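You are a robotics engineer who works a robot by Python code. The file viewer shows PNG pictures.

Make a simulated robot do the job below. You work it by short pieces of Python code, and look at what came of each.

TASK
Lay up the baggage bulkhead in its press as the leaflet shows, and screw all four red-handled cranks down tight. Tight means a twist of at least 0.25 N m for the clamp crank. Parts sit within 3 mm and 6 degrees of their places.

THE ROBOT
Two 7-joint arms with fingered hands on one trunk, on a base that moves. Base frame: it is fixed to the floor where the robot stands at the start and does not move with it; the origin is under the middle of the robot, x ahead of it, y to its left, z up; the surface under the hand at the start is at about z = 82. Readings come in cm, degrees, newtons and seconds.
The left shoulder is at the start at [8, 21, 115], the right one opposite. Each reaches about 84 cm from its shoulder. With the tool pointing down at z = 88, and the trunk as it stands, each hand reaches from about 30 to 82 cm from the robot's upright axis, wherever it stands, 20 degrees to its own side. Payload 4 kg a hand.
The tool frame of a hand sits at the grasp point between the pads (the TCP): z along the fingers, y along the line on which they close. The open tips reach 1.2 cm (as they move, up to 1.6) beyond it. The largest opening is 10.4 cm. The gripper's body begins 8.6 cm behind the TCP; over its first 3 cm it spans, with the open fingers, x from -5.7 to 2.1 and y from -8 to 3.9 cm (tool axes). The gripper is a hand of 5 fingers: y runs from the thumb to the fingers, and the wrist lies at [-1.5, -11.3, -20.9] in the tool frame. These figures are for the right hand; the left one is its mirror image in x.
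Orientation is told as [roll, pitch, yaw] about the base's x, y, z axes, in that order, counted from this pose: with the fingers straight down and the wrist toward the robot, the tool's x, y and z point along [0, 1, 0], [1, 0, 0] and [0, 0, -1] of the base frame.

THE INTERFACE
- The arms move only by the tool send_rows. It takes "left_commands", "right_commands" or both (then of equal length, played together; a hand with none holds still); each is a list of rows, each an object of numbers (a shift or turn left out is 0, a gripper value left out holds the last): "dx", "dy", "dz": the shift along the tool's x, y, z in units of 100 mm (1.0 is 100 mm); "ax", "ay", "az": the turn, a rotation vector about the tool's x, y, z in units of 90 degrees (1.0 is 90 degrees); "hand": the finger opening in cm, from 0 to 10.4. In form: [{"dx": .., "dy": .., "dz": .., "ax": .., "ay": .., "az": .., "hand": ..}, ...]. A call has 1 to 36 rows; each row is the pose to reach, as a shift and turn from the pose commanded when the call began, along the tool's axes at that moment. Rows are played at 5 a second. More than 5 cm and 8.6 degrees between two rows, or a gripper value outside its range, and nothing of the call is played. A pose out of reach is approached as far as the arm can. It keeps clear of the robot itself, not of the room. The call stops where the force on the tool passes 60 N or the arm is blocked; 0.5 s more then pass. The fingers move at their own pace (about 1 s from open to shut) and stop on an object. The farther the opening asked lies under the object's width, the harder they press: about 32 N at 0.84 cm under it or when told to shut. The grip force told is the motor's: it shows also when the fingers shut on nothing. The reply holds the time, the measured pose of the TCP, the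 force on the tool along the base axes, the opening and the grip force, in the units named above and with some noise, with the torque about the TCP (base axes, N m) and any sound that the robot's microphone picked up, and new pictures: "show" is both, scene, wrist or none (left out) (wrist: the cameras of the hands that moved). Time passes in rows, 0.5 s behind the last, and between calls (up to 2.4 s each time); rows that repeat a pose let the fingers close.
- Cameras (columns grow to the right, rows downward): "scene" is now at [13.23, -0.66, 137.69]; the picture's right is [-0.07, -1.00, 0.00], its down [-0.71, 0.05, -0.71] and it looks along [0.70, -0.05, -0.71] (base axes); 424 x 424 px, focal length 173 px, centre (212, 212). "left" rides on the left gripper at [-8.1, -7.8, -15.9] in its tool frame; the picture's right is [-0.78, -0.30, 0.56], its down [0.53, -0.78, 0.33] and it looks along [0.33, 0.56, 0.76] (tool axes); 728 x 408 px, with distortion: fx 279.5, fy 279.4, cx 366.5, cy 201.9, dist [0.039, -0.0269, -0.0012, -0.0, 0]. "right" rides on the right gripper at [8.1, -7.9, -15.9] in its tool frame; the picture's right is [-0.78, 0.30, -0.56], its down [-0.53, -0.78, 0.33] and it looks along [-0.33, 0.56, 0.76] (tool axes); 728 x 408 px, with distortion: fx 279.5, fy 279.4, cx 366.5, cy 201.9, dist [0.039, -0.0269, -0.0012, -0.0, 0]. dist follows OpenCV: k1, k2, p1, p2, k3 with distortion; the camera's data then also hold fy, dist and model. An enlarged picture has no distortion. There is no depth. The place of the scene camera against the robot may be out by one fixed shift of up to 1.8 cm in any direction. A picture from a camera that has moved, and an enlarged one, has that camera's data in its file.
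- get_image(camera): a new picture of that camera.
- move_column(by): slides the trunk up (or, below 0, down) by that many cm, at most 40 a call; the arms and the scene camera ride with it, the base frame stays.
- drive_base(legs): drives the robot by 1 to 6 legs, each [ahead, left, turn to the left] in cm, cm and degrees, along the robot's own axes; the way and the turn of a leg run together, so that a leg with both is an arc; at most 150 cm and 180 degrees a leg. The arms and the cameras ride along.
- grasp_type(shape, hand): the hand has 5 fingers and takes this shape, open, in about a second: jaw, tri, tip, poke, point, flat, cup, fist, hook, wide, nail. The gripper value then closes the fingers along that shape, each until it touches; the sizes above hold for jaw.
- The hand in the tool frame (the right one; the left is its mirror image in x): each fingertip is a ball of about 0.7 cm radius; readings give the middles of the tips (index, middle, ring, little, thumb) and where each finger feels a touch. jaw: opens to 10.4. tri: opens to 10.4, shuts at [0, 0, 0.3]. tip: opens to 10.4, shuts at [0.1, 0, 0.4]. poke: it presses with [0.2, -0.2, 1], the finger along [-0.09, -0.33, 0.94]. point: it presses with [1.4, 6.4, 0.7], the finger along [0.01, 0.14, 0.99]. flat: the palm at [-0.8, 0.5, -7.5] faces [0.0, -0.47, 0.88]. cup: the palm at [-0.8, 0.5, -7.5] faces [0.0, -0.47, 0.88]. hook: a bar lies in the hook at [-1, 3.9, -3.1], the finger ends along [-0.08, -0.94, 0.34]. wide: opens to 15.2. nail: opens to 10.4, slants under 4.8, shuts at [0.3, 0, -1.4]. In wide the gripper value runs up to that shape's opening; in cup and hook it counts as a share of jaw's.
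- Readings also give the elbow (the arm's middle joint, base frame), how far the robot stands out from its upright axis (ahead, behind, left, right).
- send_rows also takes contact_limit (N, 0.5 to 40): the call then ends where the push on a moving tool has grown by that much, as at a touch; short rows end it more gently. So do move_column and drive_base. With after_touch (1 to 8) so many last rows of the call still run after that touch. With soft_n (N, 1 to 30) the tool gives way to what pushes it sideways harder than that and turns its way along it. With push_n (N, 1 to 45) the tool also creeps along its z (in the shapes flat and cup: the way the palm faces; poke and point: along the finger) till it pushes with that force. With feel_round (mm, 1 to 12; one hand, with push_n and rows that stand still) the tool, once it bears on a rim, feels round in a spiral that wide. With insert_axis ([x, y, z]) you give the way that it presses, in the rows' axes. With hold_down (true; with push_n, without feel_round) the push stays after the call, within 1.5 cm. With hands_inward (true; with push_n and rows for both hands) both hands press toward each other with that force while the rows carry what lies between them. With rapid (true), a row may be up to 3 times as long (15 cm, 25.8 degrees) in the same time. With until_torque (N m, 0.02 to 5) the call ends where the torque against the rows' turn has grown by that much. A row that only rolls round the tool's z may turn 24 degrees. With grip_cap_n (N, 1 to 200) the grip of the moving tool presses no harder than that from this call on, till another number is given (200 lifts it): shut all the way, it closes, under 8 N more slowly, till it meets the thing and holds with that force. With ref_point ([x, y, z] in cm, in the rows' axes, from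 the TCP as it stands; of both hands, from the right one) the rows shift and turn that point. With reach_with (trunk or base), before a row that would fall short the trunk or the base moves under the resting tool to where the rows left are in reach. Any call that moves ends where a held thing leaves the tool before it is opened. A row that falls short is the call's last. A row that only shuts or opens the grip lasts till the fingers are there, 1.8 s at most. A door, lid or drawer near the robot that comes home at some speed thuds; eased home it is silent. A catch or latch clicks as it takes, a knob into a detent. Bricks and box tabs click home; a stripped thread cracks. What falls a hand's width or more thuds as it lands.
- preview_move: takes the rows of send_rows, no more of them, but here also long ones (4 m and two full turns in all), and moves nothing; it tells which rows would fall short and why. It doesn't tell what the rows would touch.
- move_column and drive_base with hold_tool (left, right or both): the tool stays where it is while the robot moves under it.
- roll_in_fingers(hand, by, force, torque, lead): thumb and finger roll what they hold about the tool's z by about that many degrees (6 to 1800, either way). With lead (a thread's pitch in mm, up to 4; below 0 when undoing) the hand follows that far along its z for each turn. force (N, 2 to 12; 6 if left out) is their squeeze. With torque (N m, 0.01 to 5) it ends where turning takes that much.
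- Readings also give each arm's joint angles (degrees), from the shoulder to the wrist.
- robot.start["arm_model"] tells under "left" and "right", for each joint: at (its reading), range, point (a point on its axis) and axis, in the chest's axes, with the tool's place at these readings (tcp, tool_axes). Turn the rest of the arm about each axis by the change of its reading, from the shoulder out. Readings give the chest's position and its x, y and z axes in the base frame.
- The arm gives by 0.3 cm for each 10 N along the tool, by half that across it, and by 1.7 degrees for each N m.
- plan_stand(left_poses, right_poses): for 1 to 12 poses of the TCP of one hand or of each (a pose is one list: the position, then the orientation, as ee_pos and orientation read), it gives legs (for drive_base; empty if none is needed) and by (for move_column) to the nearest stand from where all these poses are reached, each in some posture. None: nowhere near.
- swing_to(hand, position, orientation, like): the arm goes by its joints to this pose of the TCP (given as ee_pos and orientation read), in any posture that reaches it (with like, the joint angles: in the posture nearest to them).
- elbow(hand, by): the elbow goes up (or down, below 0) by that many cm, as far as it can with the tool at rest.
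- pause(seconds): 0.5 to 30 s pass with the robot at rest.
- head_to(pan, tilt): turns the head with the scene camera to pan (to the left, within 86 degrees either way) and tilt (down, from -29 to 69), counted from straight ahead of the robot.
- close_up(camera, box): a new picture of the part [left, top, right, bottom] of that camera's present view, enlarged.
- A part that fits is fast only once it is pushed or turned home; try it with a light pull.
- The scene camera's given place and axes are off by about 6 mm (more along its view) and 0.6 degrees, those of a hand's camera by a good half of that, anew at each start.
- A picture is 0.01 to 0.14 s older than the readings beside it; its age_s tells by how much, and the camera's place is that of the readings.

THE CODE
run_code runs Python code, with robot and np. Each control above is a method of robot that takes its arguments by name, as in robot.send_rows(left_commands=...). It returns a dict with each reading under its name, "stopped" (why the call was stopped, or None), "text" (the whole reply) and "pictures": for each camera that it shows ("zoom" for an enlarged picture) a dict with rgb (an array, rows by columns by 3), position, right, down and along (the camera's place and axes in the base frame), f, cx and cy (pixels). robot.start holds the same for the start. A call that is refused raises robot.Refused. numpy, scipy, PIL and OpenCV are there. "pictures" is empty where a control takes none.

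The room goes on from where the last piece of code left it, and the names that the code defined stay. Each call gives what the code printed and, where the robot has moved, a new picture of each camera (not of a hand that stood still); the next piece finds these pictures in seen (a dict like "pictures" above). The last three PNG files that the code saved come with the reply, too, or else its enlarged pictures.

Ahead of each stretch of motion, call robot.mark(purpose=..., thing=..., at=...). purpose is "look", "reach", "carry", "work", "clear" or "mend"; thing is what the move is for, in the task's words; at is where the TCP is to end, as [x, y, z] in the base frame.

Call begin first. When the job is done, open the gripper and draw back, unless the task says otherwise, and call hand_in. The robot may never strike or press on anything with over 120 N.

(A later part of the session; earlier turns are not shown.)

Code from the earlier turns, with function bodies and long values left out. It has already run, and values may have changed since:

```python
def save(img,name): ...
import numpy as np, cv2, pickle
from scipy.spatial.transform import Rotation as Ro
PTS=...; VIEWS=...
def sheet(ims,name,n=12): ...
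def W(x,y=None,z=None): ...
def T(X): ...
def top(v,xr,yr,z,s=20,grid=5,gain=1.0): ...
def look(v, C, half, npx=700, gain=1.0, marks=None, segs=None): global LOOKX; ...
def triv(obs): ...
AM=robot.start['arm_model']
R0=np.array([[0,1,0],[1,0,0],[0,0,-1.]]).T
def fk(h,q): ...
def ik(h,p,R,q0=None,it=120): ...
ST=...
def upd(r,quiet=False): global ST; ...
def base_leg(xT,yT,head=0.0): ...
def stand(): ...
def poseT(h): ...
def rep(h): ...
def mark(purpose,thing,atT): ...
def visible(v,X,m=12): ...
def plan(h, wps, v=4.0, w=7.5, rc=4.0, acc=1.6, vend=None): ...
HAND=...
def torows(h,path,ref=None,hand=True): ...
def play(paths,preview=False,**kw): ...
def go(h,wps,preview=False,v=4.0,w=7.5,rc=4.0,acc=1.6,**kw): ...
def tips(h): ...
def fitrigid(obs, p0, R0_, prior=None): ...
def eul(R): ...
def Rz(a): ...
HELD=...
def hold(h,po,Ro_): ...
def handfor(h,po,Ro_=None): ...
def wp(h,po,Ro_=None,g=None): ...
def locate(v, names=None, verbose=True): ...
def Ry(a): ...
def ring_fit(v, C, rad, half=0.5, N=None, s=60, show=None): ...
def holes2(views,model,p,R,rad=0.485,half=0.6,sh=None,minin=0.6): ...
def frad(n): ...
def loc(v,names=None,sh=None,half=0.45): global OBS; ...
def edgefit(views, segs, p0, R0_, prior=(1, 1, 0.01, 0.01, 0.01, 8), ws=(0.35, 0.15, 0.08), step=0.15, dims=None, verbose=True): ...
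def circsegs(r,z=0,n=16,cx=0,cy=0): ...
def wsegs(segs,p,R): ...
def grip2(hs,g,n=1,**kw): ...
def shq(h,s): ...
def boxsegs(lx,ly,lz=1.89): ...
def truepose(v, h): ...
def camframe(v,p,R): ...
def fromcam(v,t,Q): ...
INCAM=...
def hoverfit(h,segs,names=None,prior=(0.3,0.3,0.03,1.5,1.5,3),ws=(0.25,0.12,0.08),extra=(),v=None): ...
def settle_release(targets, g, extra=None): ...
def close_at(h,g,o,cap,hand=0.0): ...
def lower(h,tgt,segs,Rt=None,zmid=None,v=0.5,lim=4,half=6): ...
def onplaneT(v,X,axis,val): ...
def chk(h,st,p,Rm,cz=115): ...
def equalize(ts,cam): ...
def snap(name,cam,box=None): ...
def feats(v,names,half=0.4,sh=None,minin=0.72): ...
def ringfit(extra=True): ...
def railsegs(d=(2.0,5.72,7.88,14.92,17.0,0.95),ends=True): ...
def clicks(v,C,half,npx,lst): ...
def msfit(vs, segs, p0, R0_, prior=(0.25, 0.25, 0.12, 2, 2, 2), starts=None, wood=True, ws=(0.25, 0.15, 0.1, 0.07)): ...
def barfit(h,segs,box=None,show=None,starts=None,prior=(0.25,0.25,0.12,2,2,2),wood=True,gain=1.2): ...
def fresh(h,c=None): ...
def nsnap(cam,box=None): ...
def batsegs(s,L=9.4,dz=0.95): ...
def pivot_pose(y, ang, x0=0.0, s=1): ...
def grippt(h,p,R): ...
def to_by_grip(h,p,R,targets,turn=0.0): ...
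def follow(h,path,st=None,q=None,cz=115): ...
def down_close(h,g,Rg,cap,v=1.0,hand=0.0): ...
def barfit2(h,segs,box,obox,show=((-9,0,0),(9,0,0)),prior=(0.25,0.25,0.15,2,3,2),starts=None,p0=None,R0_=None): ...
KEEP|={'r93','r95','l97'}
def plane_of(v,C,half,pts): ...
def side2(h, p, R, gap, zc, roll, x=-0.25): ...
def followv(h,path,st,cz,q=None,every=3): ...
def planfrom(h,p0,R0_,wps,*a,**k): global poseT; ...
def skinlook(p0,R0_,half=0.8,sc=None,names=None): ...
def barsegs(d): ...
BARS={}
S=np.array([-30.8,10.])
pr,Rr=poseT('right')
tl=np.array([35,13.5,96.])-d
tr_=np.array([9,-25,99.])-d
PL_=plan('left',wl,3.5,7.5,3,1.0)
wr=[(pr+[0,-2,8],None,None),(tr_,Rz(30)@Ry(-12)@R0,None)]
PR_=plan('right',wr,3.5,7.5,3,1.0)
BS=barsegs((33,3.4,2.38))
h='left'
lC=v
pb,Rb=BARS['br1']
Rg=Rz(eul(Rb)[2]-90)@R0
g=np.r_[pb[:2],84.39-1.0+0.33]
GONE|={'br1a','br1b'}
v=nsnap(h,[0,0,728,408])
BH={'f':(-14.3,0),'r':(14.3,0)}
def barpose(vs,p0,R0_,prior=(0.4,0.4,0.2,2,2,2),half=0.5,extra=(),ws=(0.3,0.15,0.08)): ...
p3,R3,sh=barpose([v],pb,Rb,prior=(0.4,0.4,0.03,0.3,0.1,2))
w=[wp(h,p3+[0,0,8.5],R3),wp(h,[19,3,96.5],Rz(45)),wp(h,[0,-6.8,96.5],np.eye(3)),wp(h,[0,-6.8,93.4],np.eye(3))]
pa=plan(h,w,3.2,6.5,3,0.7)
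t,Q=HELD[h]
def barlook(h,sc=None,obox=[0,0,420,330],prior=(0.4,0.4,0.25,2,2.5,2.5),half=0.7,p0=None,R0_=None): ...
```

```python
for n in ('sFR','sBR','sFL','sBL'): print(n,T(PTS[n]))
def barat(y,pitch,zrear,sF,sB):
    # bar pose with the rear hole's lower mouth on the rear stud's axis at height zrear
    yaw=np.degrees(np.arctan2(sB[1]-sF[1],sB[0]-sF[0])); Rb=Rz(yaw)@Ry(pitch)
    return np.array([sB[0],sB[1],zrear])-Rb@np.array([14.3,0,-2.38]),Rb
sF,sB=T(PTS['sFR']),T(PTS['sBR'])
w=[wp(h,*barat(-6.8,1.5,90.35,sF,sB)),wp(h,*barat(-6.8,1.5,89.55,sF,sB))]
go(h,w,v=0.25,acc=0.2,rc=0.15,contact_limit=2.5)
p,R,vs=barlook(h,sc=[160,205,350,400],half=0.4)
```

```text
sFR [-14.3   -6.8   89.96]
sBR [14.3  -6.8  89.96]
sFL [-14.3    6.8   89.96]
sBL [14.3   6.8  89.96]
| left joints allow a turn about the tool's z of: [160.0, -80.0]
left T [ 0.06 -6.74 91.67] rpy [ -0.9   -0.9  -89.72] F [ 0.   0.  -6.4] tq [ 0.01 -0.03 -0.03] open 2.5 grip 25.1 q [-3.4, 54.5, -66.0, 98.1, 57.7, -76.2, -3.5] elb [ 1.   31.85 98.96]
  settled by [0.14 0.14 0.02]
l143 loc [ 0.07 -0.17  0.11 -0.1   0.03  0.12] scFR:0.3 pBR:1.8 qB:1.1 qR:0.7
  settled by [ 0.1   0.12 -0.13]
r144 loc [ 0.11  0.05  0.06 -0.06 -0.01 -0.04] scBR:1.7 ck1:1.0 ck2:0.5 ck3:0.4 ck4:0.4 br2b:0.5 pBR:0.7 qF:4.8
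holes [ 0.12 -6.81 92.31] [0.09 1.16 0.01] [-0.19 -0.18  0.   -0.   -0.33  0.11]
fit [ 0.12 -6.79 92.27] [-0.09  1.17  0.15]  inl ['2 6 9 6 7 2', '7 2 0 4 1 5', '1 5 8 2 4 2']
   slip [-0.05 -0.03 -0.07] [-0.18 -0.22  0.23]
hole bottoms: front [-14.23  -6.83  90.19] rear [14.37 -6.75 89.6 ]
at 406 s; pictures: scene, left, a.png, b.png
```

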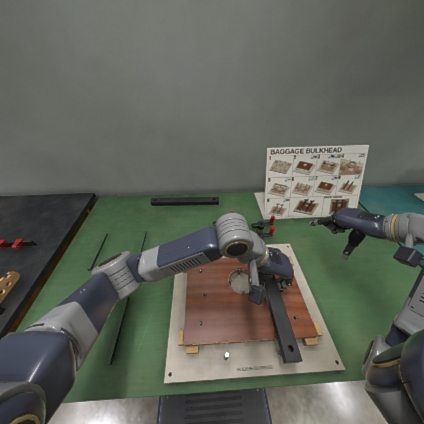

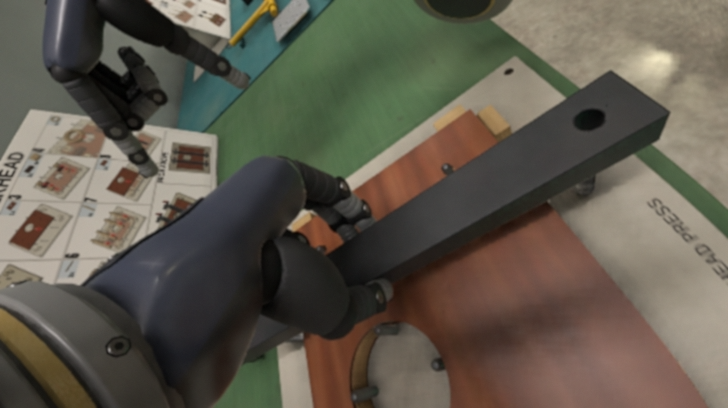

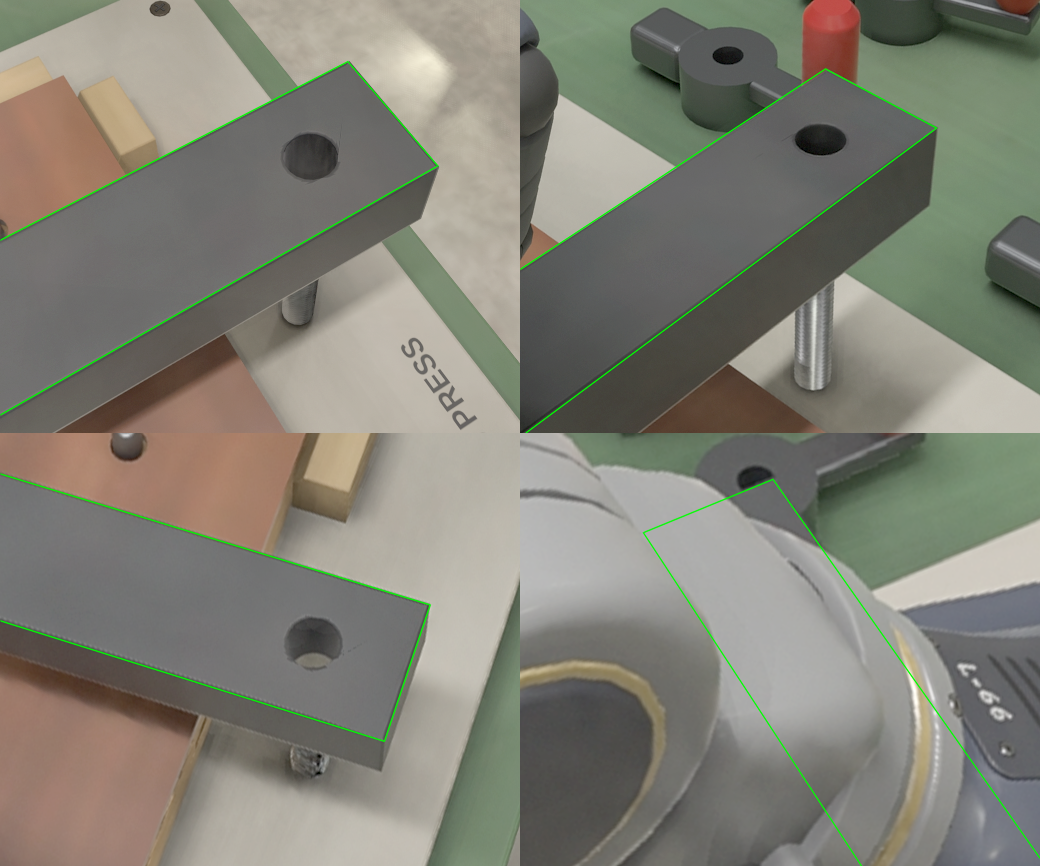

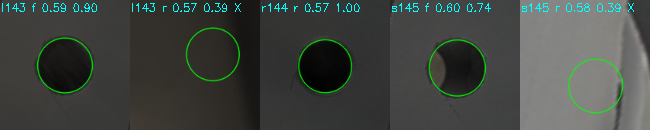

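```python
w=[wp(h,[0.03,-6.79,91.8],Ry(0.7)),wp(h,[0.02,-6.8,90.9],Ry(0.1)),wp(h,[0.02,-6.8,88.85],np.eye(3))]
go(h,w,v=0.45,acc=0.15,rc=0.3,contact_limit=4.5)
p,R,vs=barlook(h,sc=[160,205,350,400],half=0.4)
```

```text
| left joints allow a turn about the tool's z of: [160.0, -90.0]
left T [-0.02 -6.79 88.05] rpy [  0.4   -1.   -89.72] F [-0.19  0.36 -5.9 ] tq [-0.01 -0.01  0.  ] open 2.53 grip 25.2 q [-2.0, 50.1, -69.5, 97.4, 53.2, -72.6, -5.7] elb [-0.46 32.73 97.19]
  settled by [0.   0.11 0.18]
l146 loc [-0.03 -0.09  0.01 -0.02  0.03  0.13] scFR:0.3 qB:0.2
  settled by [ 0.09  0.12 -0.14]
r147 loc [ 0.13  0.04 -0.04 -0.04 -0.03  0.01] scBR:0.3 ck1:0.2 ck2:0.0 ck3:0.1 ck4:0.2 br2b:0.3
fit [-0.04 -6.78 88.89] [ 0.04 -0.06  0.33]  inl ['2 6 9 6 7 2', '9 3 0 3 1 4', '5 3 8 1 2 1']
   slip [-0.03 -0.02 -0.02] [0.   0.11 0.2 ]
hole bottoms: front [-14.33  -6.86  86.5 ] rear [14.27 -6.69 86.53]
at 409 s; pictures: scene, left, a.png, b.png
```

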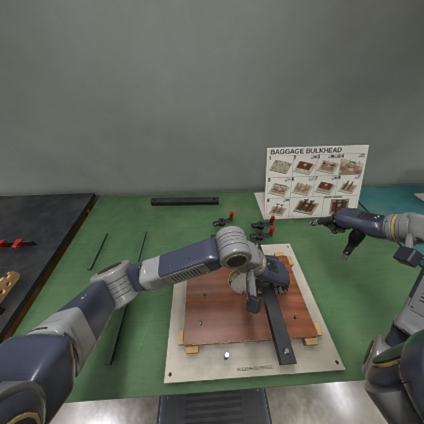

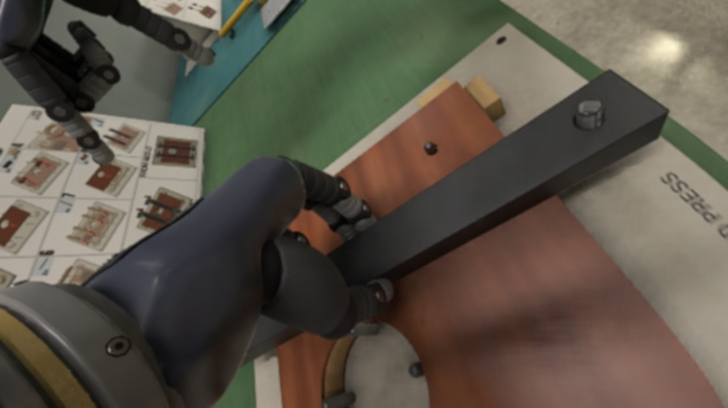

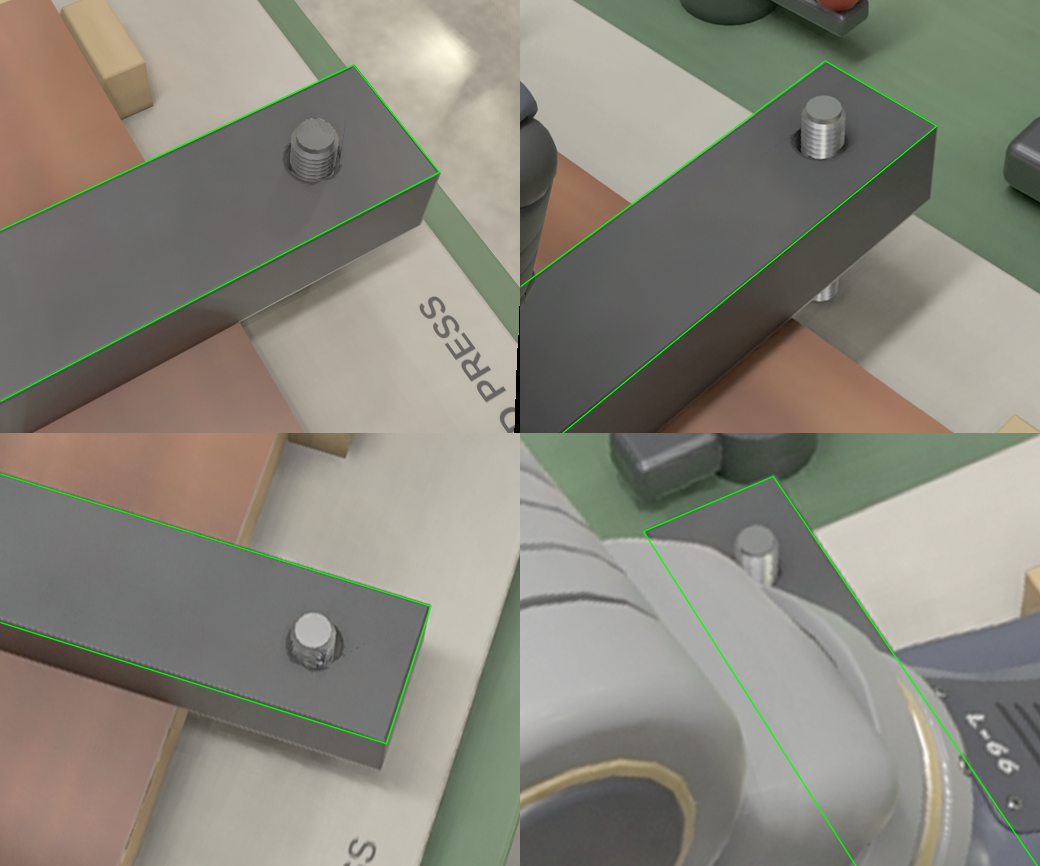

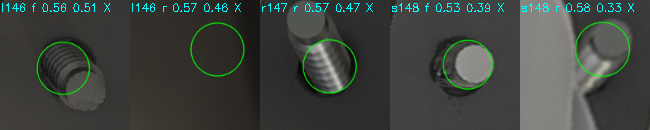

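```python
ph,Rh=poseT(h)
mark('clear','black bar',ph+[0,0,6])
upd(robot.send_rows(left_commands=torows(h,[(ph+[0,0,-0.18],Rh,None),(ph+[0,0,-0.18],Rh,4.5)]))); HAND[h]=4.5; rep(h)
pb,Rb=BARS['br2']
Rg=Rz(eul(Rb)[2]-90)@Ry(-2.5)@R0; g=np.r_[pb[:2],84.39-1.0+0.33]
w=[(ph+[0,0,7.5],None,None),(np.array([40,17.5,94.5]),Rg,4.5),(g+[0,0,4.5],Rg,4.5),(g+[0,0,1.9],Rg,4.5)]
go(h,w+[(g,Rg,None)],preview=True)
mark('reach','black bar',g)
go(h,w,v=3.8,rc=3,acc=0.9)
v=nsnap(h,[0,0,728,408])
p2,R2,sh=barpose([v],pb,Rb,prior=(0.5,0.5,0.05,0.2,0.1,1))
print(tips(h))
sheet([look(v,W(p2+R2@[dx,0,0]),(8,5.5),700,gain=2,segs=wsegs(BS,p2,R2)) for dx in (-10,0)],'a.png',2)
```

```text
left T [-0.09 -6.81 87.82] rpy [  0.4   -1.   -89.72] F [-0.41  0.82 -0.1 ] tq [-0.    0.02 -0.03] open 4.46 grip 0.1 q [-2.0, 49.8, -69.6, 97.2, 53.0, -72.3, -5.9] elb [-0.5  32.71 96.9 ]
21 rows: every row is in reach
left fingertips at the last pose, as now bent (base frame): [[130.0, 9.0, 83.7], [130.6, 10.7, 83.7], [127.2, 13.4, 89.5], [127.4, 14.6, 90.3], [124.5, 11.6, 83.5]]
| left joints allow a turn about the tool's z of: [30.0, -30.0]
left T [45.6  20.16 85.77] rpy [ 0.3  -2.3  -2.12] F [-0.53 -0.34  0.5 ] tq [-0.01 -0.02 -0.04] open 4.46 grip 0.2 q [-0.8, 71.5, -48.6, 23.6, 32.0, -50.2, 21.0] elb [  5.34  32.85 106.29]
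  settled by [0.1  0.06 0.21]
holes [45.58 20.15 84.37] [-0.    0.   87.91] [0. 0.]
fit [45.59 20.17 84.39] [ 0.22  0.06 87.82]  inl ['5 6 9 7 7']
[[48.62 19.2  85.65]
 [48.77 21.01 85.67]
 [44.91 22.7  91.42]
 [44.66 23.82 92.05]
 [42.6  20.35 85.55]]
at 415 s; pictures: scene, left, a.png
```

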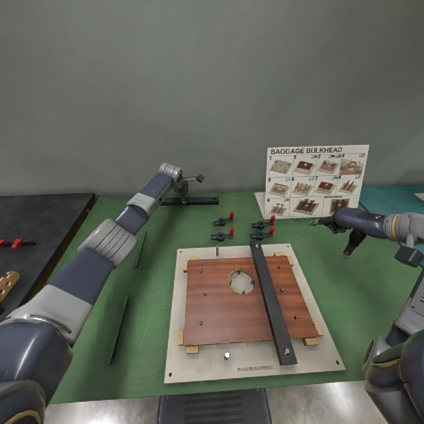

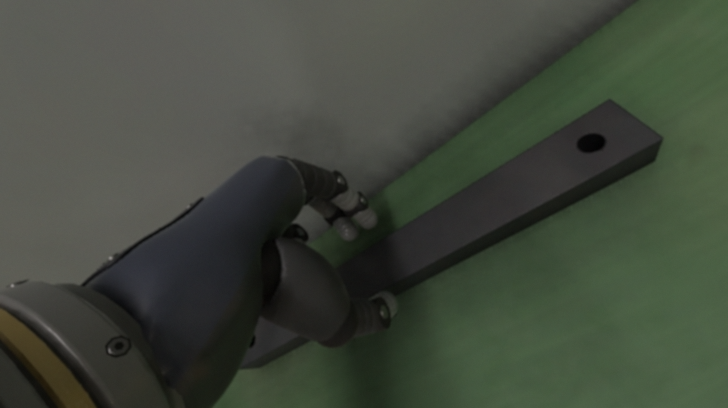

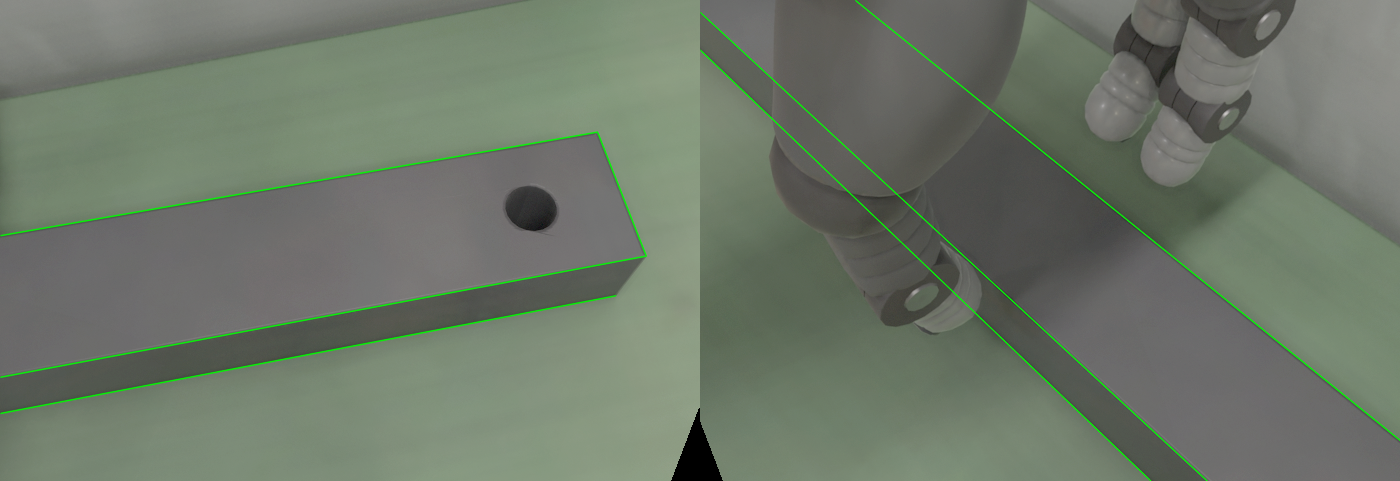

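```python
g=np.r_[p2[:2],84.39-1.0+0.3]
mark('reach','black bar',g)
down_close(h,g,Rg,25)
GONE|={'br2a','br2b'}
v=nsnap(h,[0,0,728,408])
p3,R3,sh=barpose([v],p2,R2,prior=(0.4,0.4,0.05,0.5,0.1,2))
INCAM[h]=camframe(v,p3,R3); hold(h,p3,R3)
assert abs(ST['left_opening']-2.7)<0.5
w=[wp(h,p3+[-1.5,0,7.5],R3),wp(h,[22,13,96.5],Rz(45)),wp(h,[0,6.8,96.5],np.eye(3)),wp(h,[0,6.8,93.4],Ry(0.5))]
pa=plan(h,w,3.2,6.5,3,0.7); t,Q=HELD[h]
print([ (np.round(p_+R_@t+R_@Q@[-16.5,0,-2.4],0).tolist()) for p_,R_,_ in pa[::2]])
print([ (np.round(p_+R_@t+R_@Q@[16.5,0,-2.4],0).tolist()) for p_,R_,_ in pa[::2]])
mark('carry','black bar',handfor(h,[0,6.8,88.9],np.eye(3))[0])
go(h,w,v=3.2,w=6.5,rc=3,acc=0.7)
p,R,vs=barlook(h,sc=[150,205,350,400])
```

```text
left T [45.57 20.08 83.41] rpy [-0.2  -2.8  -2.02] F [0.56 0.24 0.5 ] tq [-0.04 -0.03  0.03] open 2.84 grip 25.0 q [-1.5, 69.7, -48.4, 21.7, 31.5, -46.5, 21.2] elb [  4.81  32.32 105.27]
  tips [[-0.87, 2.06, 0.39], [0.72, 2.1, 0.35], [0.01, -2.23, 0.29]] touch [[-0.82, 1.7, 0.45], [0.79, 1.69, 0.23], None, None, [0.02, -1.64, 0.34]]
  settled by [0.02 0.03 0.17]
holes [45.56 20.19 84.39] [ 0.22  0.05 87.61] [-0. -0.]
fit [45.52 20.17 84.37] [ 0.13 -0.18 87.94]  inl ['2 5 9 6 7']
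[[45.0, 4.0, 82.0], [44.0, 4.0, 85.0], [41.0, 3.0, 90.0], [32.0, 2.0, 91.0], [24.0, 1.0, 92.0], [15.0, 1.0, 93.0], [7.0, 2.0, 94.0], [-1.0, 3.0, 94.0], [-9.0, 5.0, 94.0], [-14.0, 6.0, 94.0], [-16.0, 7.0, 93.0], [-17.0, 7.0, 91.0]]
[[46.0, 37.0, 82.0], [45.0, 37.0, 85.0], [44.0, 36.0, 90.0], [41.0, 34.0, 91.0], [39.0, 31.0, 92.0], [36.0, 27.0, 93.0], [32.0, 23.0, 94.0], [28.0, 18.0, 94.0], [23.0, 13.0, 94.0], [19.0, 9.0, 94.0], [17.0, 7.0, 93.0], [16.0, 7.0, 91.0]]
| left joints allow a turn about the tool's z of: [180.0, -70.0]
left T [-0.12  6.7  92.42] rpy [ -0.7   -3.   -90.02] F [ 0.02 -0.51 -7.1 ] tq [-0.01  0.01  0.  ] open 2.3 grip 24.7 q [26.3, 43.3, -67.9, 117.7, 64.4, -86.7, -17.0] elb [-5.74 42.27 94.87]
  settled by [0.15 0.1  0.18]
l151 loc [ 0.1  -0.21  0.07  0.04 -0.03 -0.01] scFR:0.5 pFL:0.1 qF:0.1 sFR:0.5
  settled by [ 0.1   0.11 -0.14]
r152 loc [ 0.08  0.04 -0.02 -0.05 -0.08  0.02] scBR:0.7 ck1:0.4 ck2:0.3 ck3:0.1 ck4:0.1 pMR:0.8 qL:0.3 qR:1.3
holes [ 0.03  6.78 93.23] [-0.07  0.81 -2.39] [ 0.4   0.05  0.12 -0.03  0.25 -0.13 -0.04  0.14]
fit [ 0.04  6.77 93.22] [ 0.4   0.81 -2.33]  inl ['3 6 9 6 6 2', '9 4 0 0 3 4', '2 5 1 5 1 1']
   slip [ 0.12  0.06 -0.14] [ 0.46  0.42 -2.3 ]
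hole bottoms: front [-14.28   7.37  91.05] rear [14.29  6.21 90.64]
at 423 s; pictures: scene, left, a.png, b.png
```

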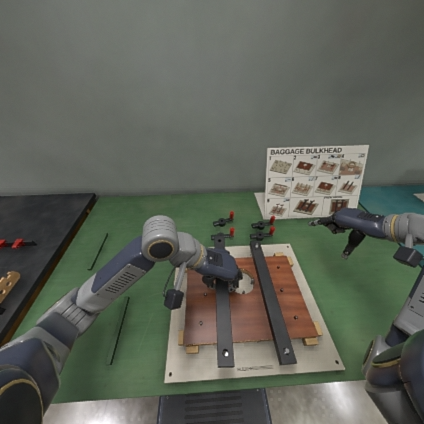

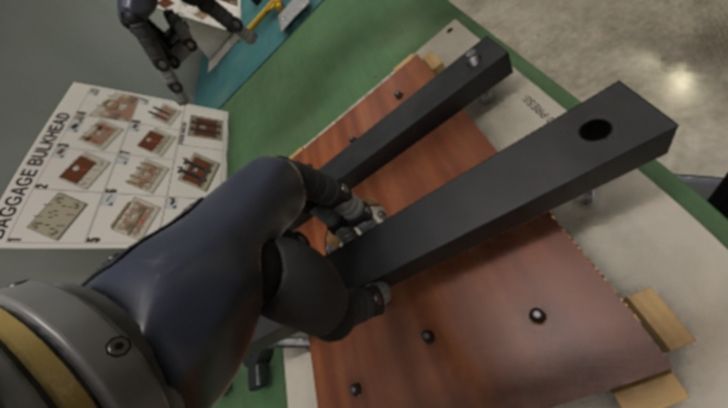

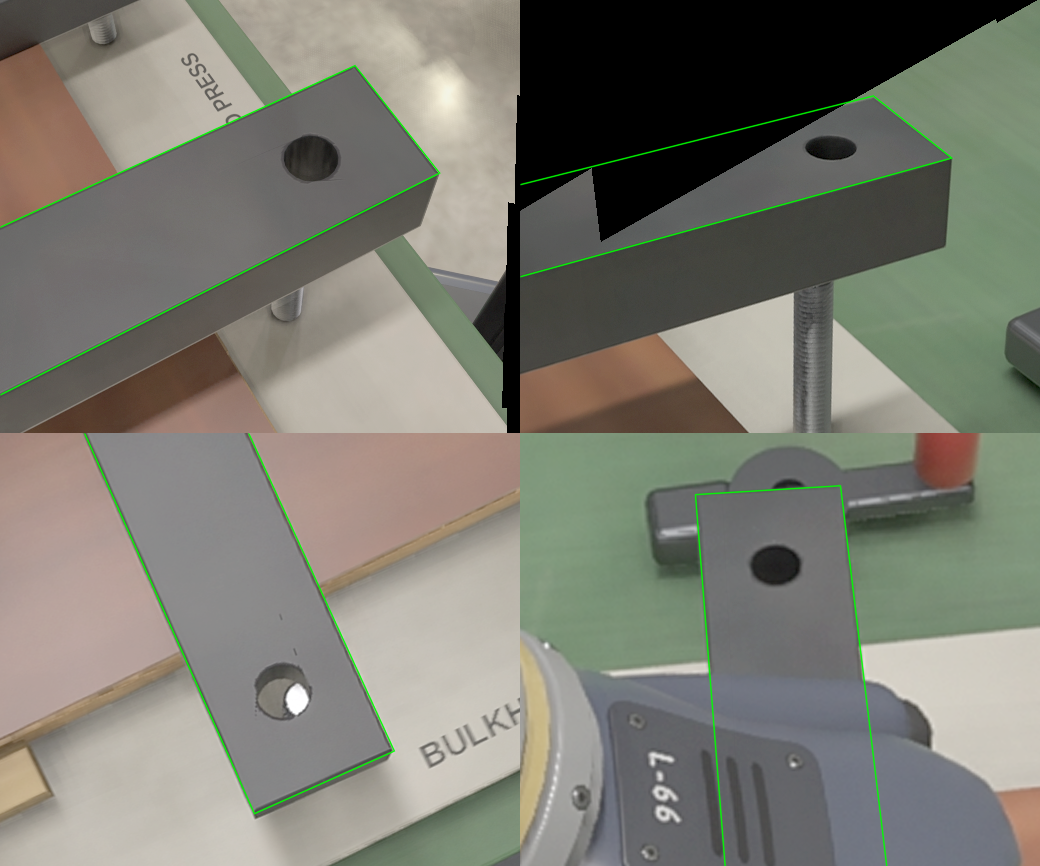

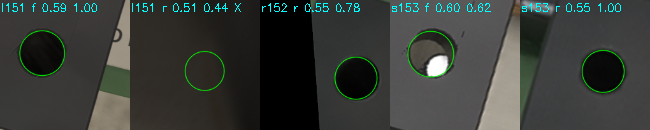

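```python
sF,sB=T(PTS['sFL']),T(PTS['sBL'])
w=[wp(h,*barat(6.8,1.4,90.4,sF-[0.04,0,0],sB-[0.04,0,0])),wp(h,*barat(6.8,1.4,89.55,sF-[0.04,0,0],sB-[0.04,0,0]))]
go(h,w,v=0.25,w=0.7,acc=0.2,rc=0.15,contact_limit=2.5)
p,R,vs=barlook(h,sc=[150,205,350,400],half=0.4)
```

```text
| left joints allow a turn about the tool's z of: [190.0, -70.0]
left T [-0.2  6.7 91.6] rpy [ -1.5   -3.3  -87.82] F [ 1.38 -1.41 -7.1 ] tq [-0.03 -0.01 -0.03] open 2.27 grip 24.6 q [27.7, 40.9, -69.4, 117.8, 62.1, -85.8, -16.6] elb [-6.85 42.24 94.23]
  settled by [0.14 0.05 0.04]
l154 loc [ 0.06 -0.18  0.06 -0.03 -0.02  0.03] scFR:0.6 pML:1.1 pFL:0.7 pBR:0.7 qF:0.2 qB:0.5 qR:5.6 sFR:1.0
  settled by [ 0.1   0.11 -0.14]
r155 loc [ 0.09  0.04 -0.03 -0.06 -0.07  0.02] scBR:0.5 ck1:0.4 ck2:0.2 ck3:0.1 ck4:0.0 pMR:1.0 qL:0.3 qR:1.4
holes [-0.02  6.76 92.32] [0.02 1.95 0.31] [-0.    0.    0.08 -0.04 -0.01  0.13]
fit [-0.03  6.74 92.27] [-0.89  1.79  0.41]  inl ['2 6 9 3 7 2', '9 4 0 1 4 5', '6 6 0 4 1 0']
   slip [-0.03  0.01 -0.02] [-0.89  0.22  0.76]
hole bottoms: front [-14.4    6.6   90.34] rear [14.19  6.81 89.45]
at 425 s; pictures: scene, left, a.png, b.png
```

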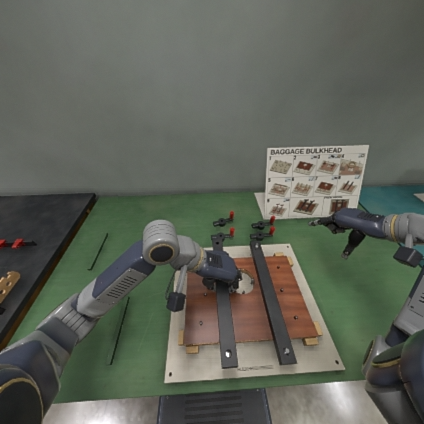

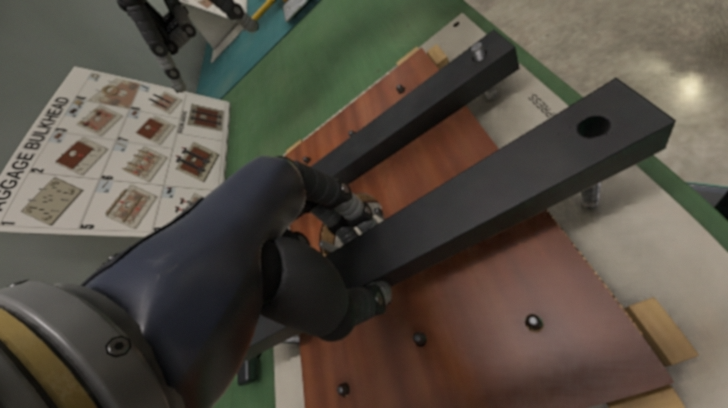

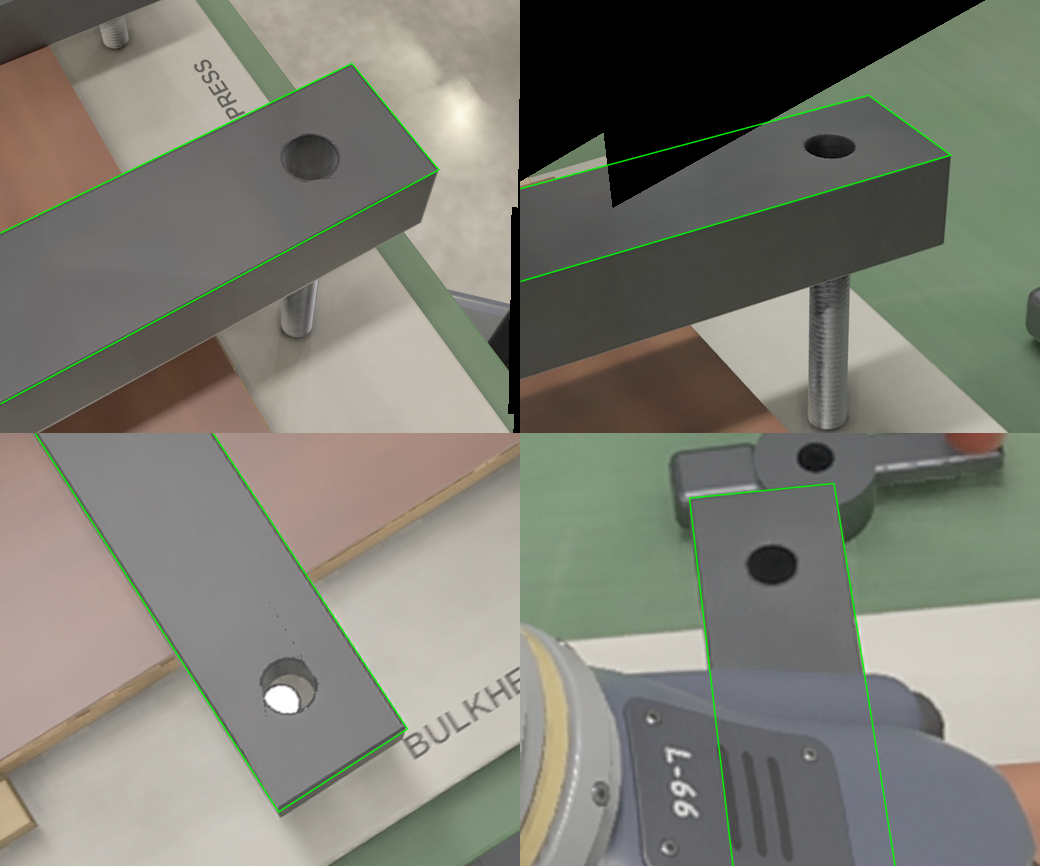

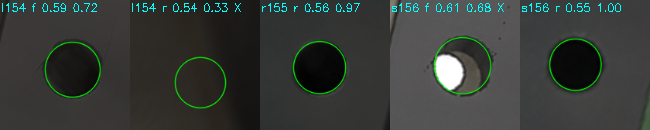

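```python
R=Ro.from_euler('xyz',[-0.3,1.85,0.36],degrees=True).as_matrix(); hold(h,p,R)
w=[wp(h,[0.05,6.81,92.15],Ry(1.4)),wp(h,[0.03,6.8,91.7],Ry(0.7)),wp(h,[0.02,6.8,90.9],Ry(0.1)),wp(h,[0.02,6.8,88.8],np.eye(3))]
go(h,w,v=0.42,w=0.8,acc=0.1,rc=0.2,contact_limit=4.5)
p,R,vs=barlook(h,sc=[150,205,350,400],half=0.4)
```

```text
| left joints allow a turn about the tool's z of: [190.0, -90.0]
left T [-0.03  6.86 88.25] rpy [  0.7   -3.   -87.92] F [ 0.   0.  -2.6] tq [ 0.02  0.03 -0.06] open 2.27 grip 25.0 q [32.8, 35.4, -76.5, 117.1, 55.6, -82.3, -22.0] elb [-9.61 42.31 92.74]
  settled by [0.09 0.04 0.01]
l157 loc [ 0.02 -0.24  0.07 -0.06 -0.    0.07] pBL:0.4 pFL:0.9 pBR:1.3 qF:2.9 qL:0.5 sFL:0.3
  settled by [ 0.1   0.11 -0.13]
r158 loc [ 0.11  0.04 -0.04 -0.04 -0.04  0.02] scBR:0.5 ck1:0.3 ck2:0.2 ck3:0.2 ck4:0.1 pBL:1.3 pBR:0.7 pMR:0.8 qL:1.1 sBL:0.3
holes [-0.04  6.83 88.94] [-0.38 -0.01  0.29] [-0.  0.]
fit [-0.01  6.79 88.9 ] [-0.42 -0.1   0.45]  inl ['4 5 9 2 7 2', '9 3 0 3 1 4', '6 6 2 3 3 1']
   slip [-0.08 -0.02 -0.02] [-0.04  0.2  -0.  ]
hole bottoms: front [-14.31   6.66  86.5 ] rear [14.29  6.89 86.55]
at 427 s; pictures: scene, left, a.png, b.png
```

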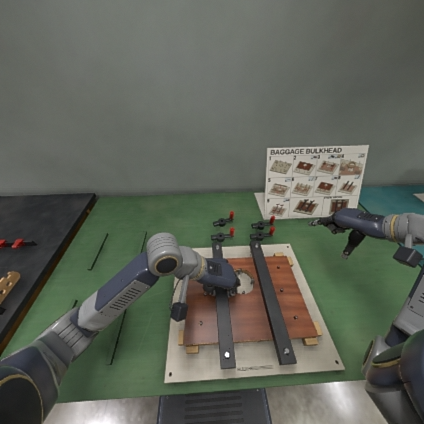

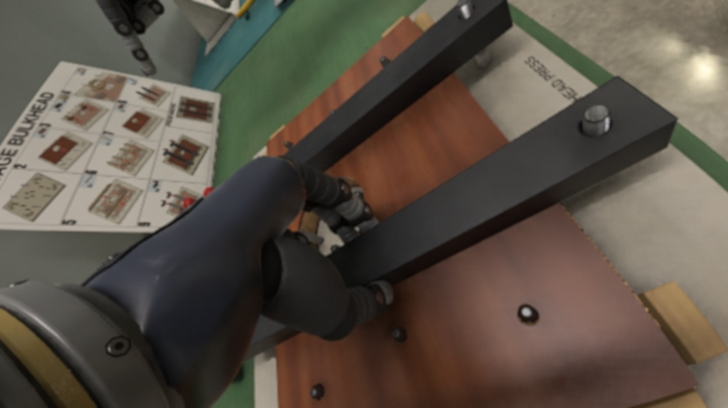

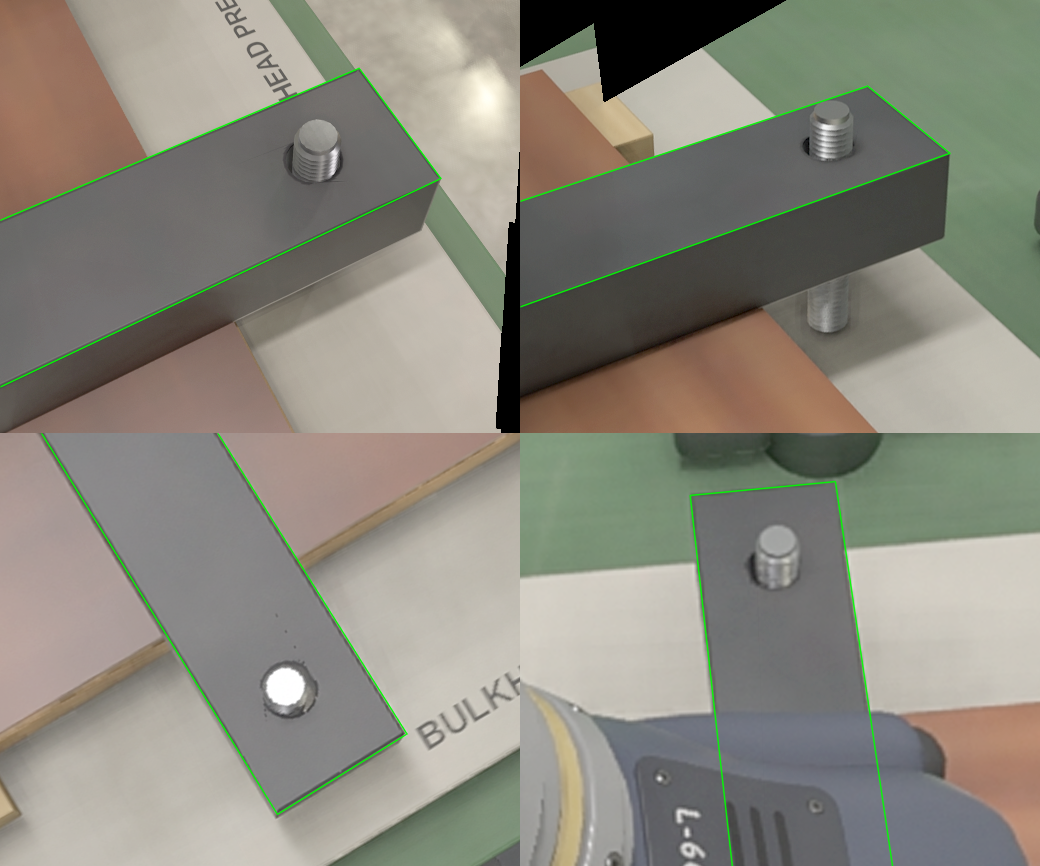

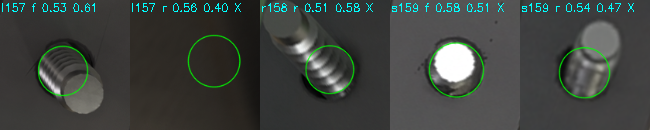

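```python
vr=vs[1]; KEEP.add(vr.name); rC=vr
a=look(vr,W(14.3,6.8,87.5),(2.2,3.3),500,gain=1.3,marks=[W(14.3,6.8,z) for z in (89.96,)])
b=look(vr,W(14.3,-6.8,89.5),(1.3,1.95),500,gain=1.3)
c=look(vs[0],W(-14.3,6.8,89.5),(1.3,1.95),500,gain=1.3)
sheet([a,b,c],'a.png',3)
ims=[look(vr,W(23,-12,85),(7.5,5),750,gain=1.9),look(vr,W(24,3,85),(7.5,5),750,gain=1.9),top(lC,(19,35),(-3,10),84.03,s=46,grid=1,gain=1.8)]
sheet(ims[:2],'b.png',2); save(ims[2],'c.png')
for n in ('ck1','ck2','ck3','ck4'): print(n,T(PTS[n]))
```

```text
ck1 [23.06  4.76 84.01]
ck2 [30.98  3.51 84.  ]
ck3 [ 22.66 -11.08  84.  ]
ck4 [ 28.3  -12.99  84.  ]
at 427 s; pictures: a.png, b.png, c.png
```

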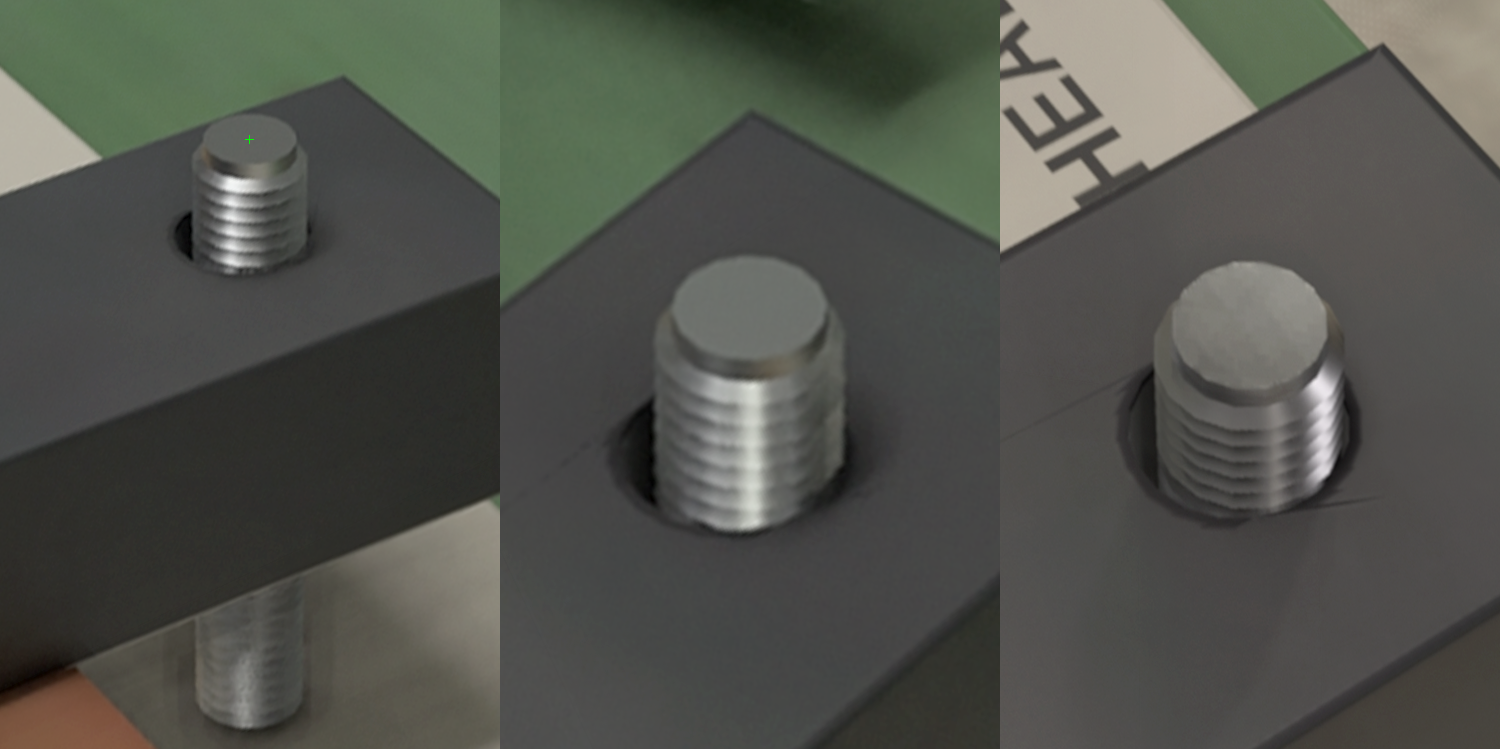

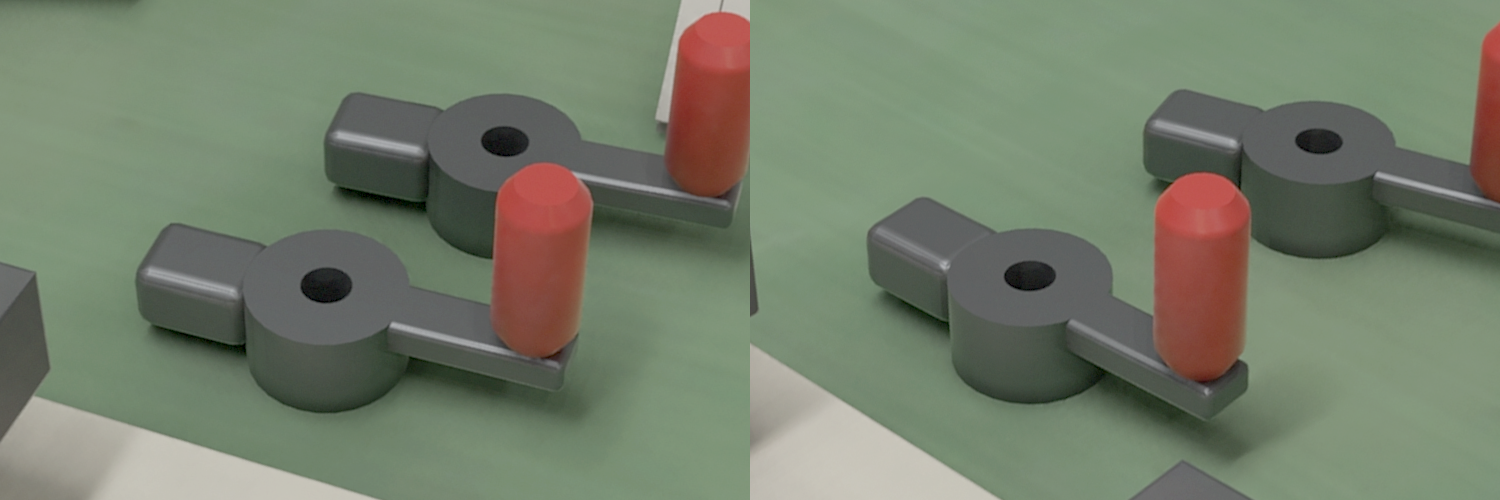

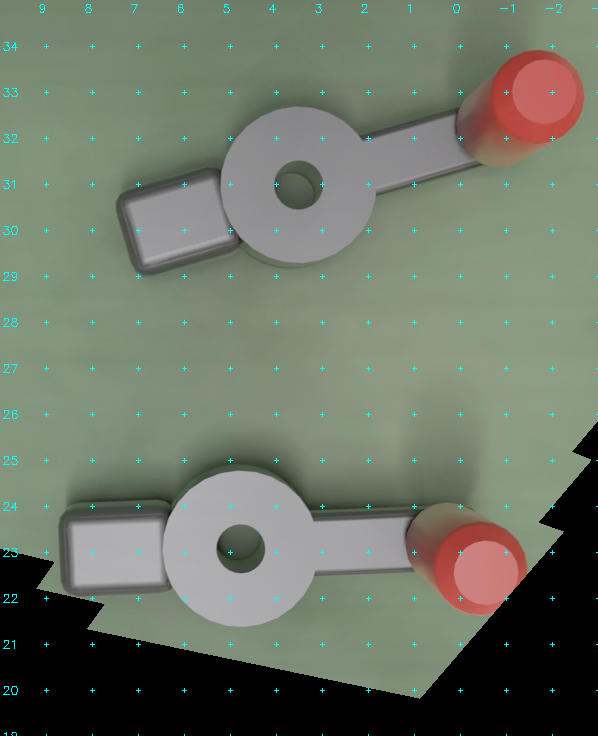

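```python
def cranksegs(d=(1.7,0.75,5.25,1.0,3.9)):
    Rh,wa,la,wc,lc=d
    S=[s for s in circsegs(Rh,0,24) if abs((s[0][1]+s[1][1])/2)>0.95]+circsegs(0.52,0,12)
    S+=[((1.8,wa,-0.3),(3.5,wa,-0.3)),((1.8,-wa,-0.3),(3.5,-wa,-0.3)),((-1.8,wc,-0.35),(-3.6,wc,-0.35)),((-1.8,-wc,-0.35),(-3.6,-wc,-0.35))]
    return S
CK={}
def redtop(v,C,show=None):
    return ring_fit(v,W(C),0.6,0.5,show=show)
sh=[]
for n,yaw in (('ck1',-90),('ck2',-74),('ck3',-90),('ck4',-90)):
    c=T(PTS[n]); obs=[]
    for v in (rC,lC,VIEWS['r34'],VIEWS['r147']):
        X=c+Rz(yaw)@[4.5,0,4.15]
        if not v.raw or not visible(v,W(X),20): continue
        C,r,inl=redtop(v,X,sh); cv2.putText(sh[-1],'%s %s %.2f %.2f'%(v.name,n,r,inl),(1,11),0,0.36,(0,255,255),1)
        if inl>0.6: obs.append((v,C))
    if len(obs)>=2:
        X,e=triv(obs); X=T(X)-c; print(n,X,'r %.2f yaw %.1f'%(np.hypot(*X[:2]),np.degrees(np.arctan2(X[1],X[0]))),e); CK[n]=(c,Rz(np.degrees(np.arctan2(X[1],X[0]))))
sheet(sh,'a.png',8)
```

```text
ck1 [ 0.18 -4.39  4.01] r 4.39 yaw -87.7 [0.01, 0.01, 0.02, 0.01]
ck2 [ 1.23 -4.22  3.99] r 4.39 yaw -73.8 [0.01, 0.0, 0.01, 0.0]
ck3 [ 0.16 -4.39  4.01] r 4.39 yaw -88.0 [0.0, 0.01, 0.0]
ck4 [ 0.34 -4.38  4.  ] r 4.39 yaw -85.6 [0.0, 0.0, 0.0]
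at 427 s; pictures: a.png
```

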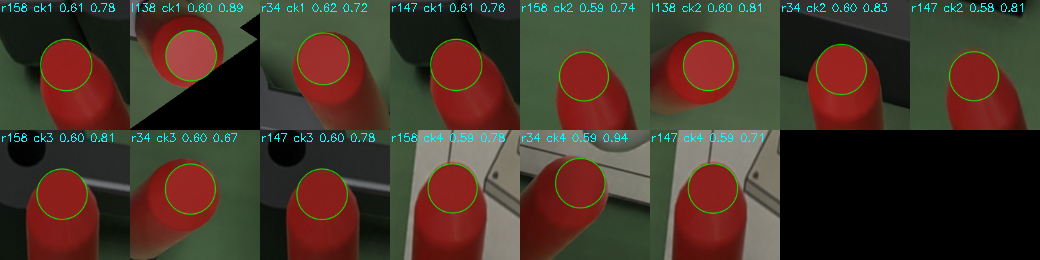

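```python
STUD={'BL':(14.3,6.8),'BR':(14.3,-6.8),'FL':(-14.3,6.8),'FR':(-14.3,-6.8)}
def yawrange(h,st,cz,p,q0,y0=-30):
    o=np.array([st[0]+0.35,st[1],cz]); lo_,hi_=np.array(AM[h]['range']).T
    q,e=ik(h,p-o,Rz(y0)@R0,q0,it=200)
    if e>0.05: return None
    out=[]; zmin=999
    for s in (1,-1):
        qq=q.copy(); y=y0
        while abs(y-y0)<200:
            q2,e=ik(h,p-o,Rz(y+10*s)@R0,qq,it=40)
            if e>0.05 or q2[3]>140 or q2[3]<10 or abs(q2[5])>110: break
            qq=q2; y+=10*s; zmin=min(zmin,fk(h,qq)[2][3][2]+cz)
        out.append(y)
    return out+[int(zmin)]
q0=[35,55,-54,70,32,-70,18]
for st,cz in [((-30.6,10.4),117),((-46,-20),117),((-46,-20),123),((-48,-24),120),((-52,-18),120),((-56,-5),120)]:
    print(st,cz)
    o=np.array([st[0]+0.35,st[1],cz]); s=''
    for n,(c,Rc) in CK.items():
        q,e=ik('left',c-[0,0,0.6]-o,Rz(eul(Rc)[2]+90)@R0,q0); s+='%s e%.1f q4 %d; '%(n,e,q[3])
    print('  ',s)
    print('  ',{k:yawrange('left',st,cz,np.array([*xy,91.2]),q0) for k,xy in STUD.items()})
```

```text
(-30.6, 10.4) 117
   ck1 e0.0 q4 76; ck2 e0.0 q4 48; ck3 e0.0 q4 40; ck4 e0.3 q4 2; 
   {'BL': [0, -150, 96], 'BR': [20, -150, 100], 'FL': [0, -40, 87], 'FR': [-30, -30, 999]}
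(-46, -20) 117
   ck1 e0.0 q4 54; ck2 e0.0 q4 14; ck3 e0.0 q4 52; ck4 e0.0 q4 23; 
   {'BL': [60, -100, 98], 'BR': [50, -110, 99], 'FL': [-20, -60, 87], 'FR': [-30, -30, 999]}
(-46, -20) 123
   ck1 e0.0 q4 47; ck2 e0.6 q4 2; ck3 e0.0 q4 45; ck4 e0.0 q4 9; 
   {'BL': [90, -100, 101], 'BR': [70, -110, 102], 'FL': [110, -30, 94], 'FR': [20, -160, 94]}
(-48, -24) 120
   ck1 e0.0 q4 41; ck2 e1.6 q4 2; ck3 e0.0 q4 44; ck4 e0.0 q4 5; 
   {'BL': [120, -80, 101], 'BR': [70, -100, 101], 'FL': [80, -80, 90], 'FR': [-10, -120, 91]}
(-52, -18) 120
   ck1 e0.0 q4 23; ck2 e4.7 q4 2; ck3 e0.0 q4 15; ck4 e4.0 q4 2; 
   {'BL': [90, -70, 103], 'BR': [80, -80, 104], 'FL': [40, -100, 90], 'FR': [10, -140, 91]}
(-56, -5) 120
   ck1 e2.2 q4 2; ck2 e9.2 q4 2; ck3 e5.5 q4 2; ck4 e10.6 q4 2; 
   {'BL': [60, -60, 106], 'BR': [30, -50, 109], 'FL': [10, -140, 92], 'FR': [0, -160, 96]}
at 427 s; pictures: none, as the robot has not moved
```

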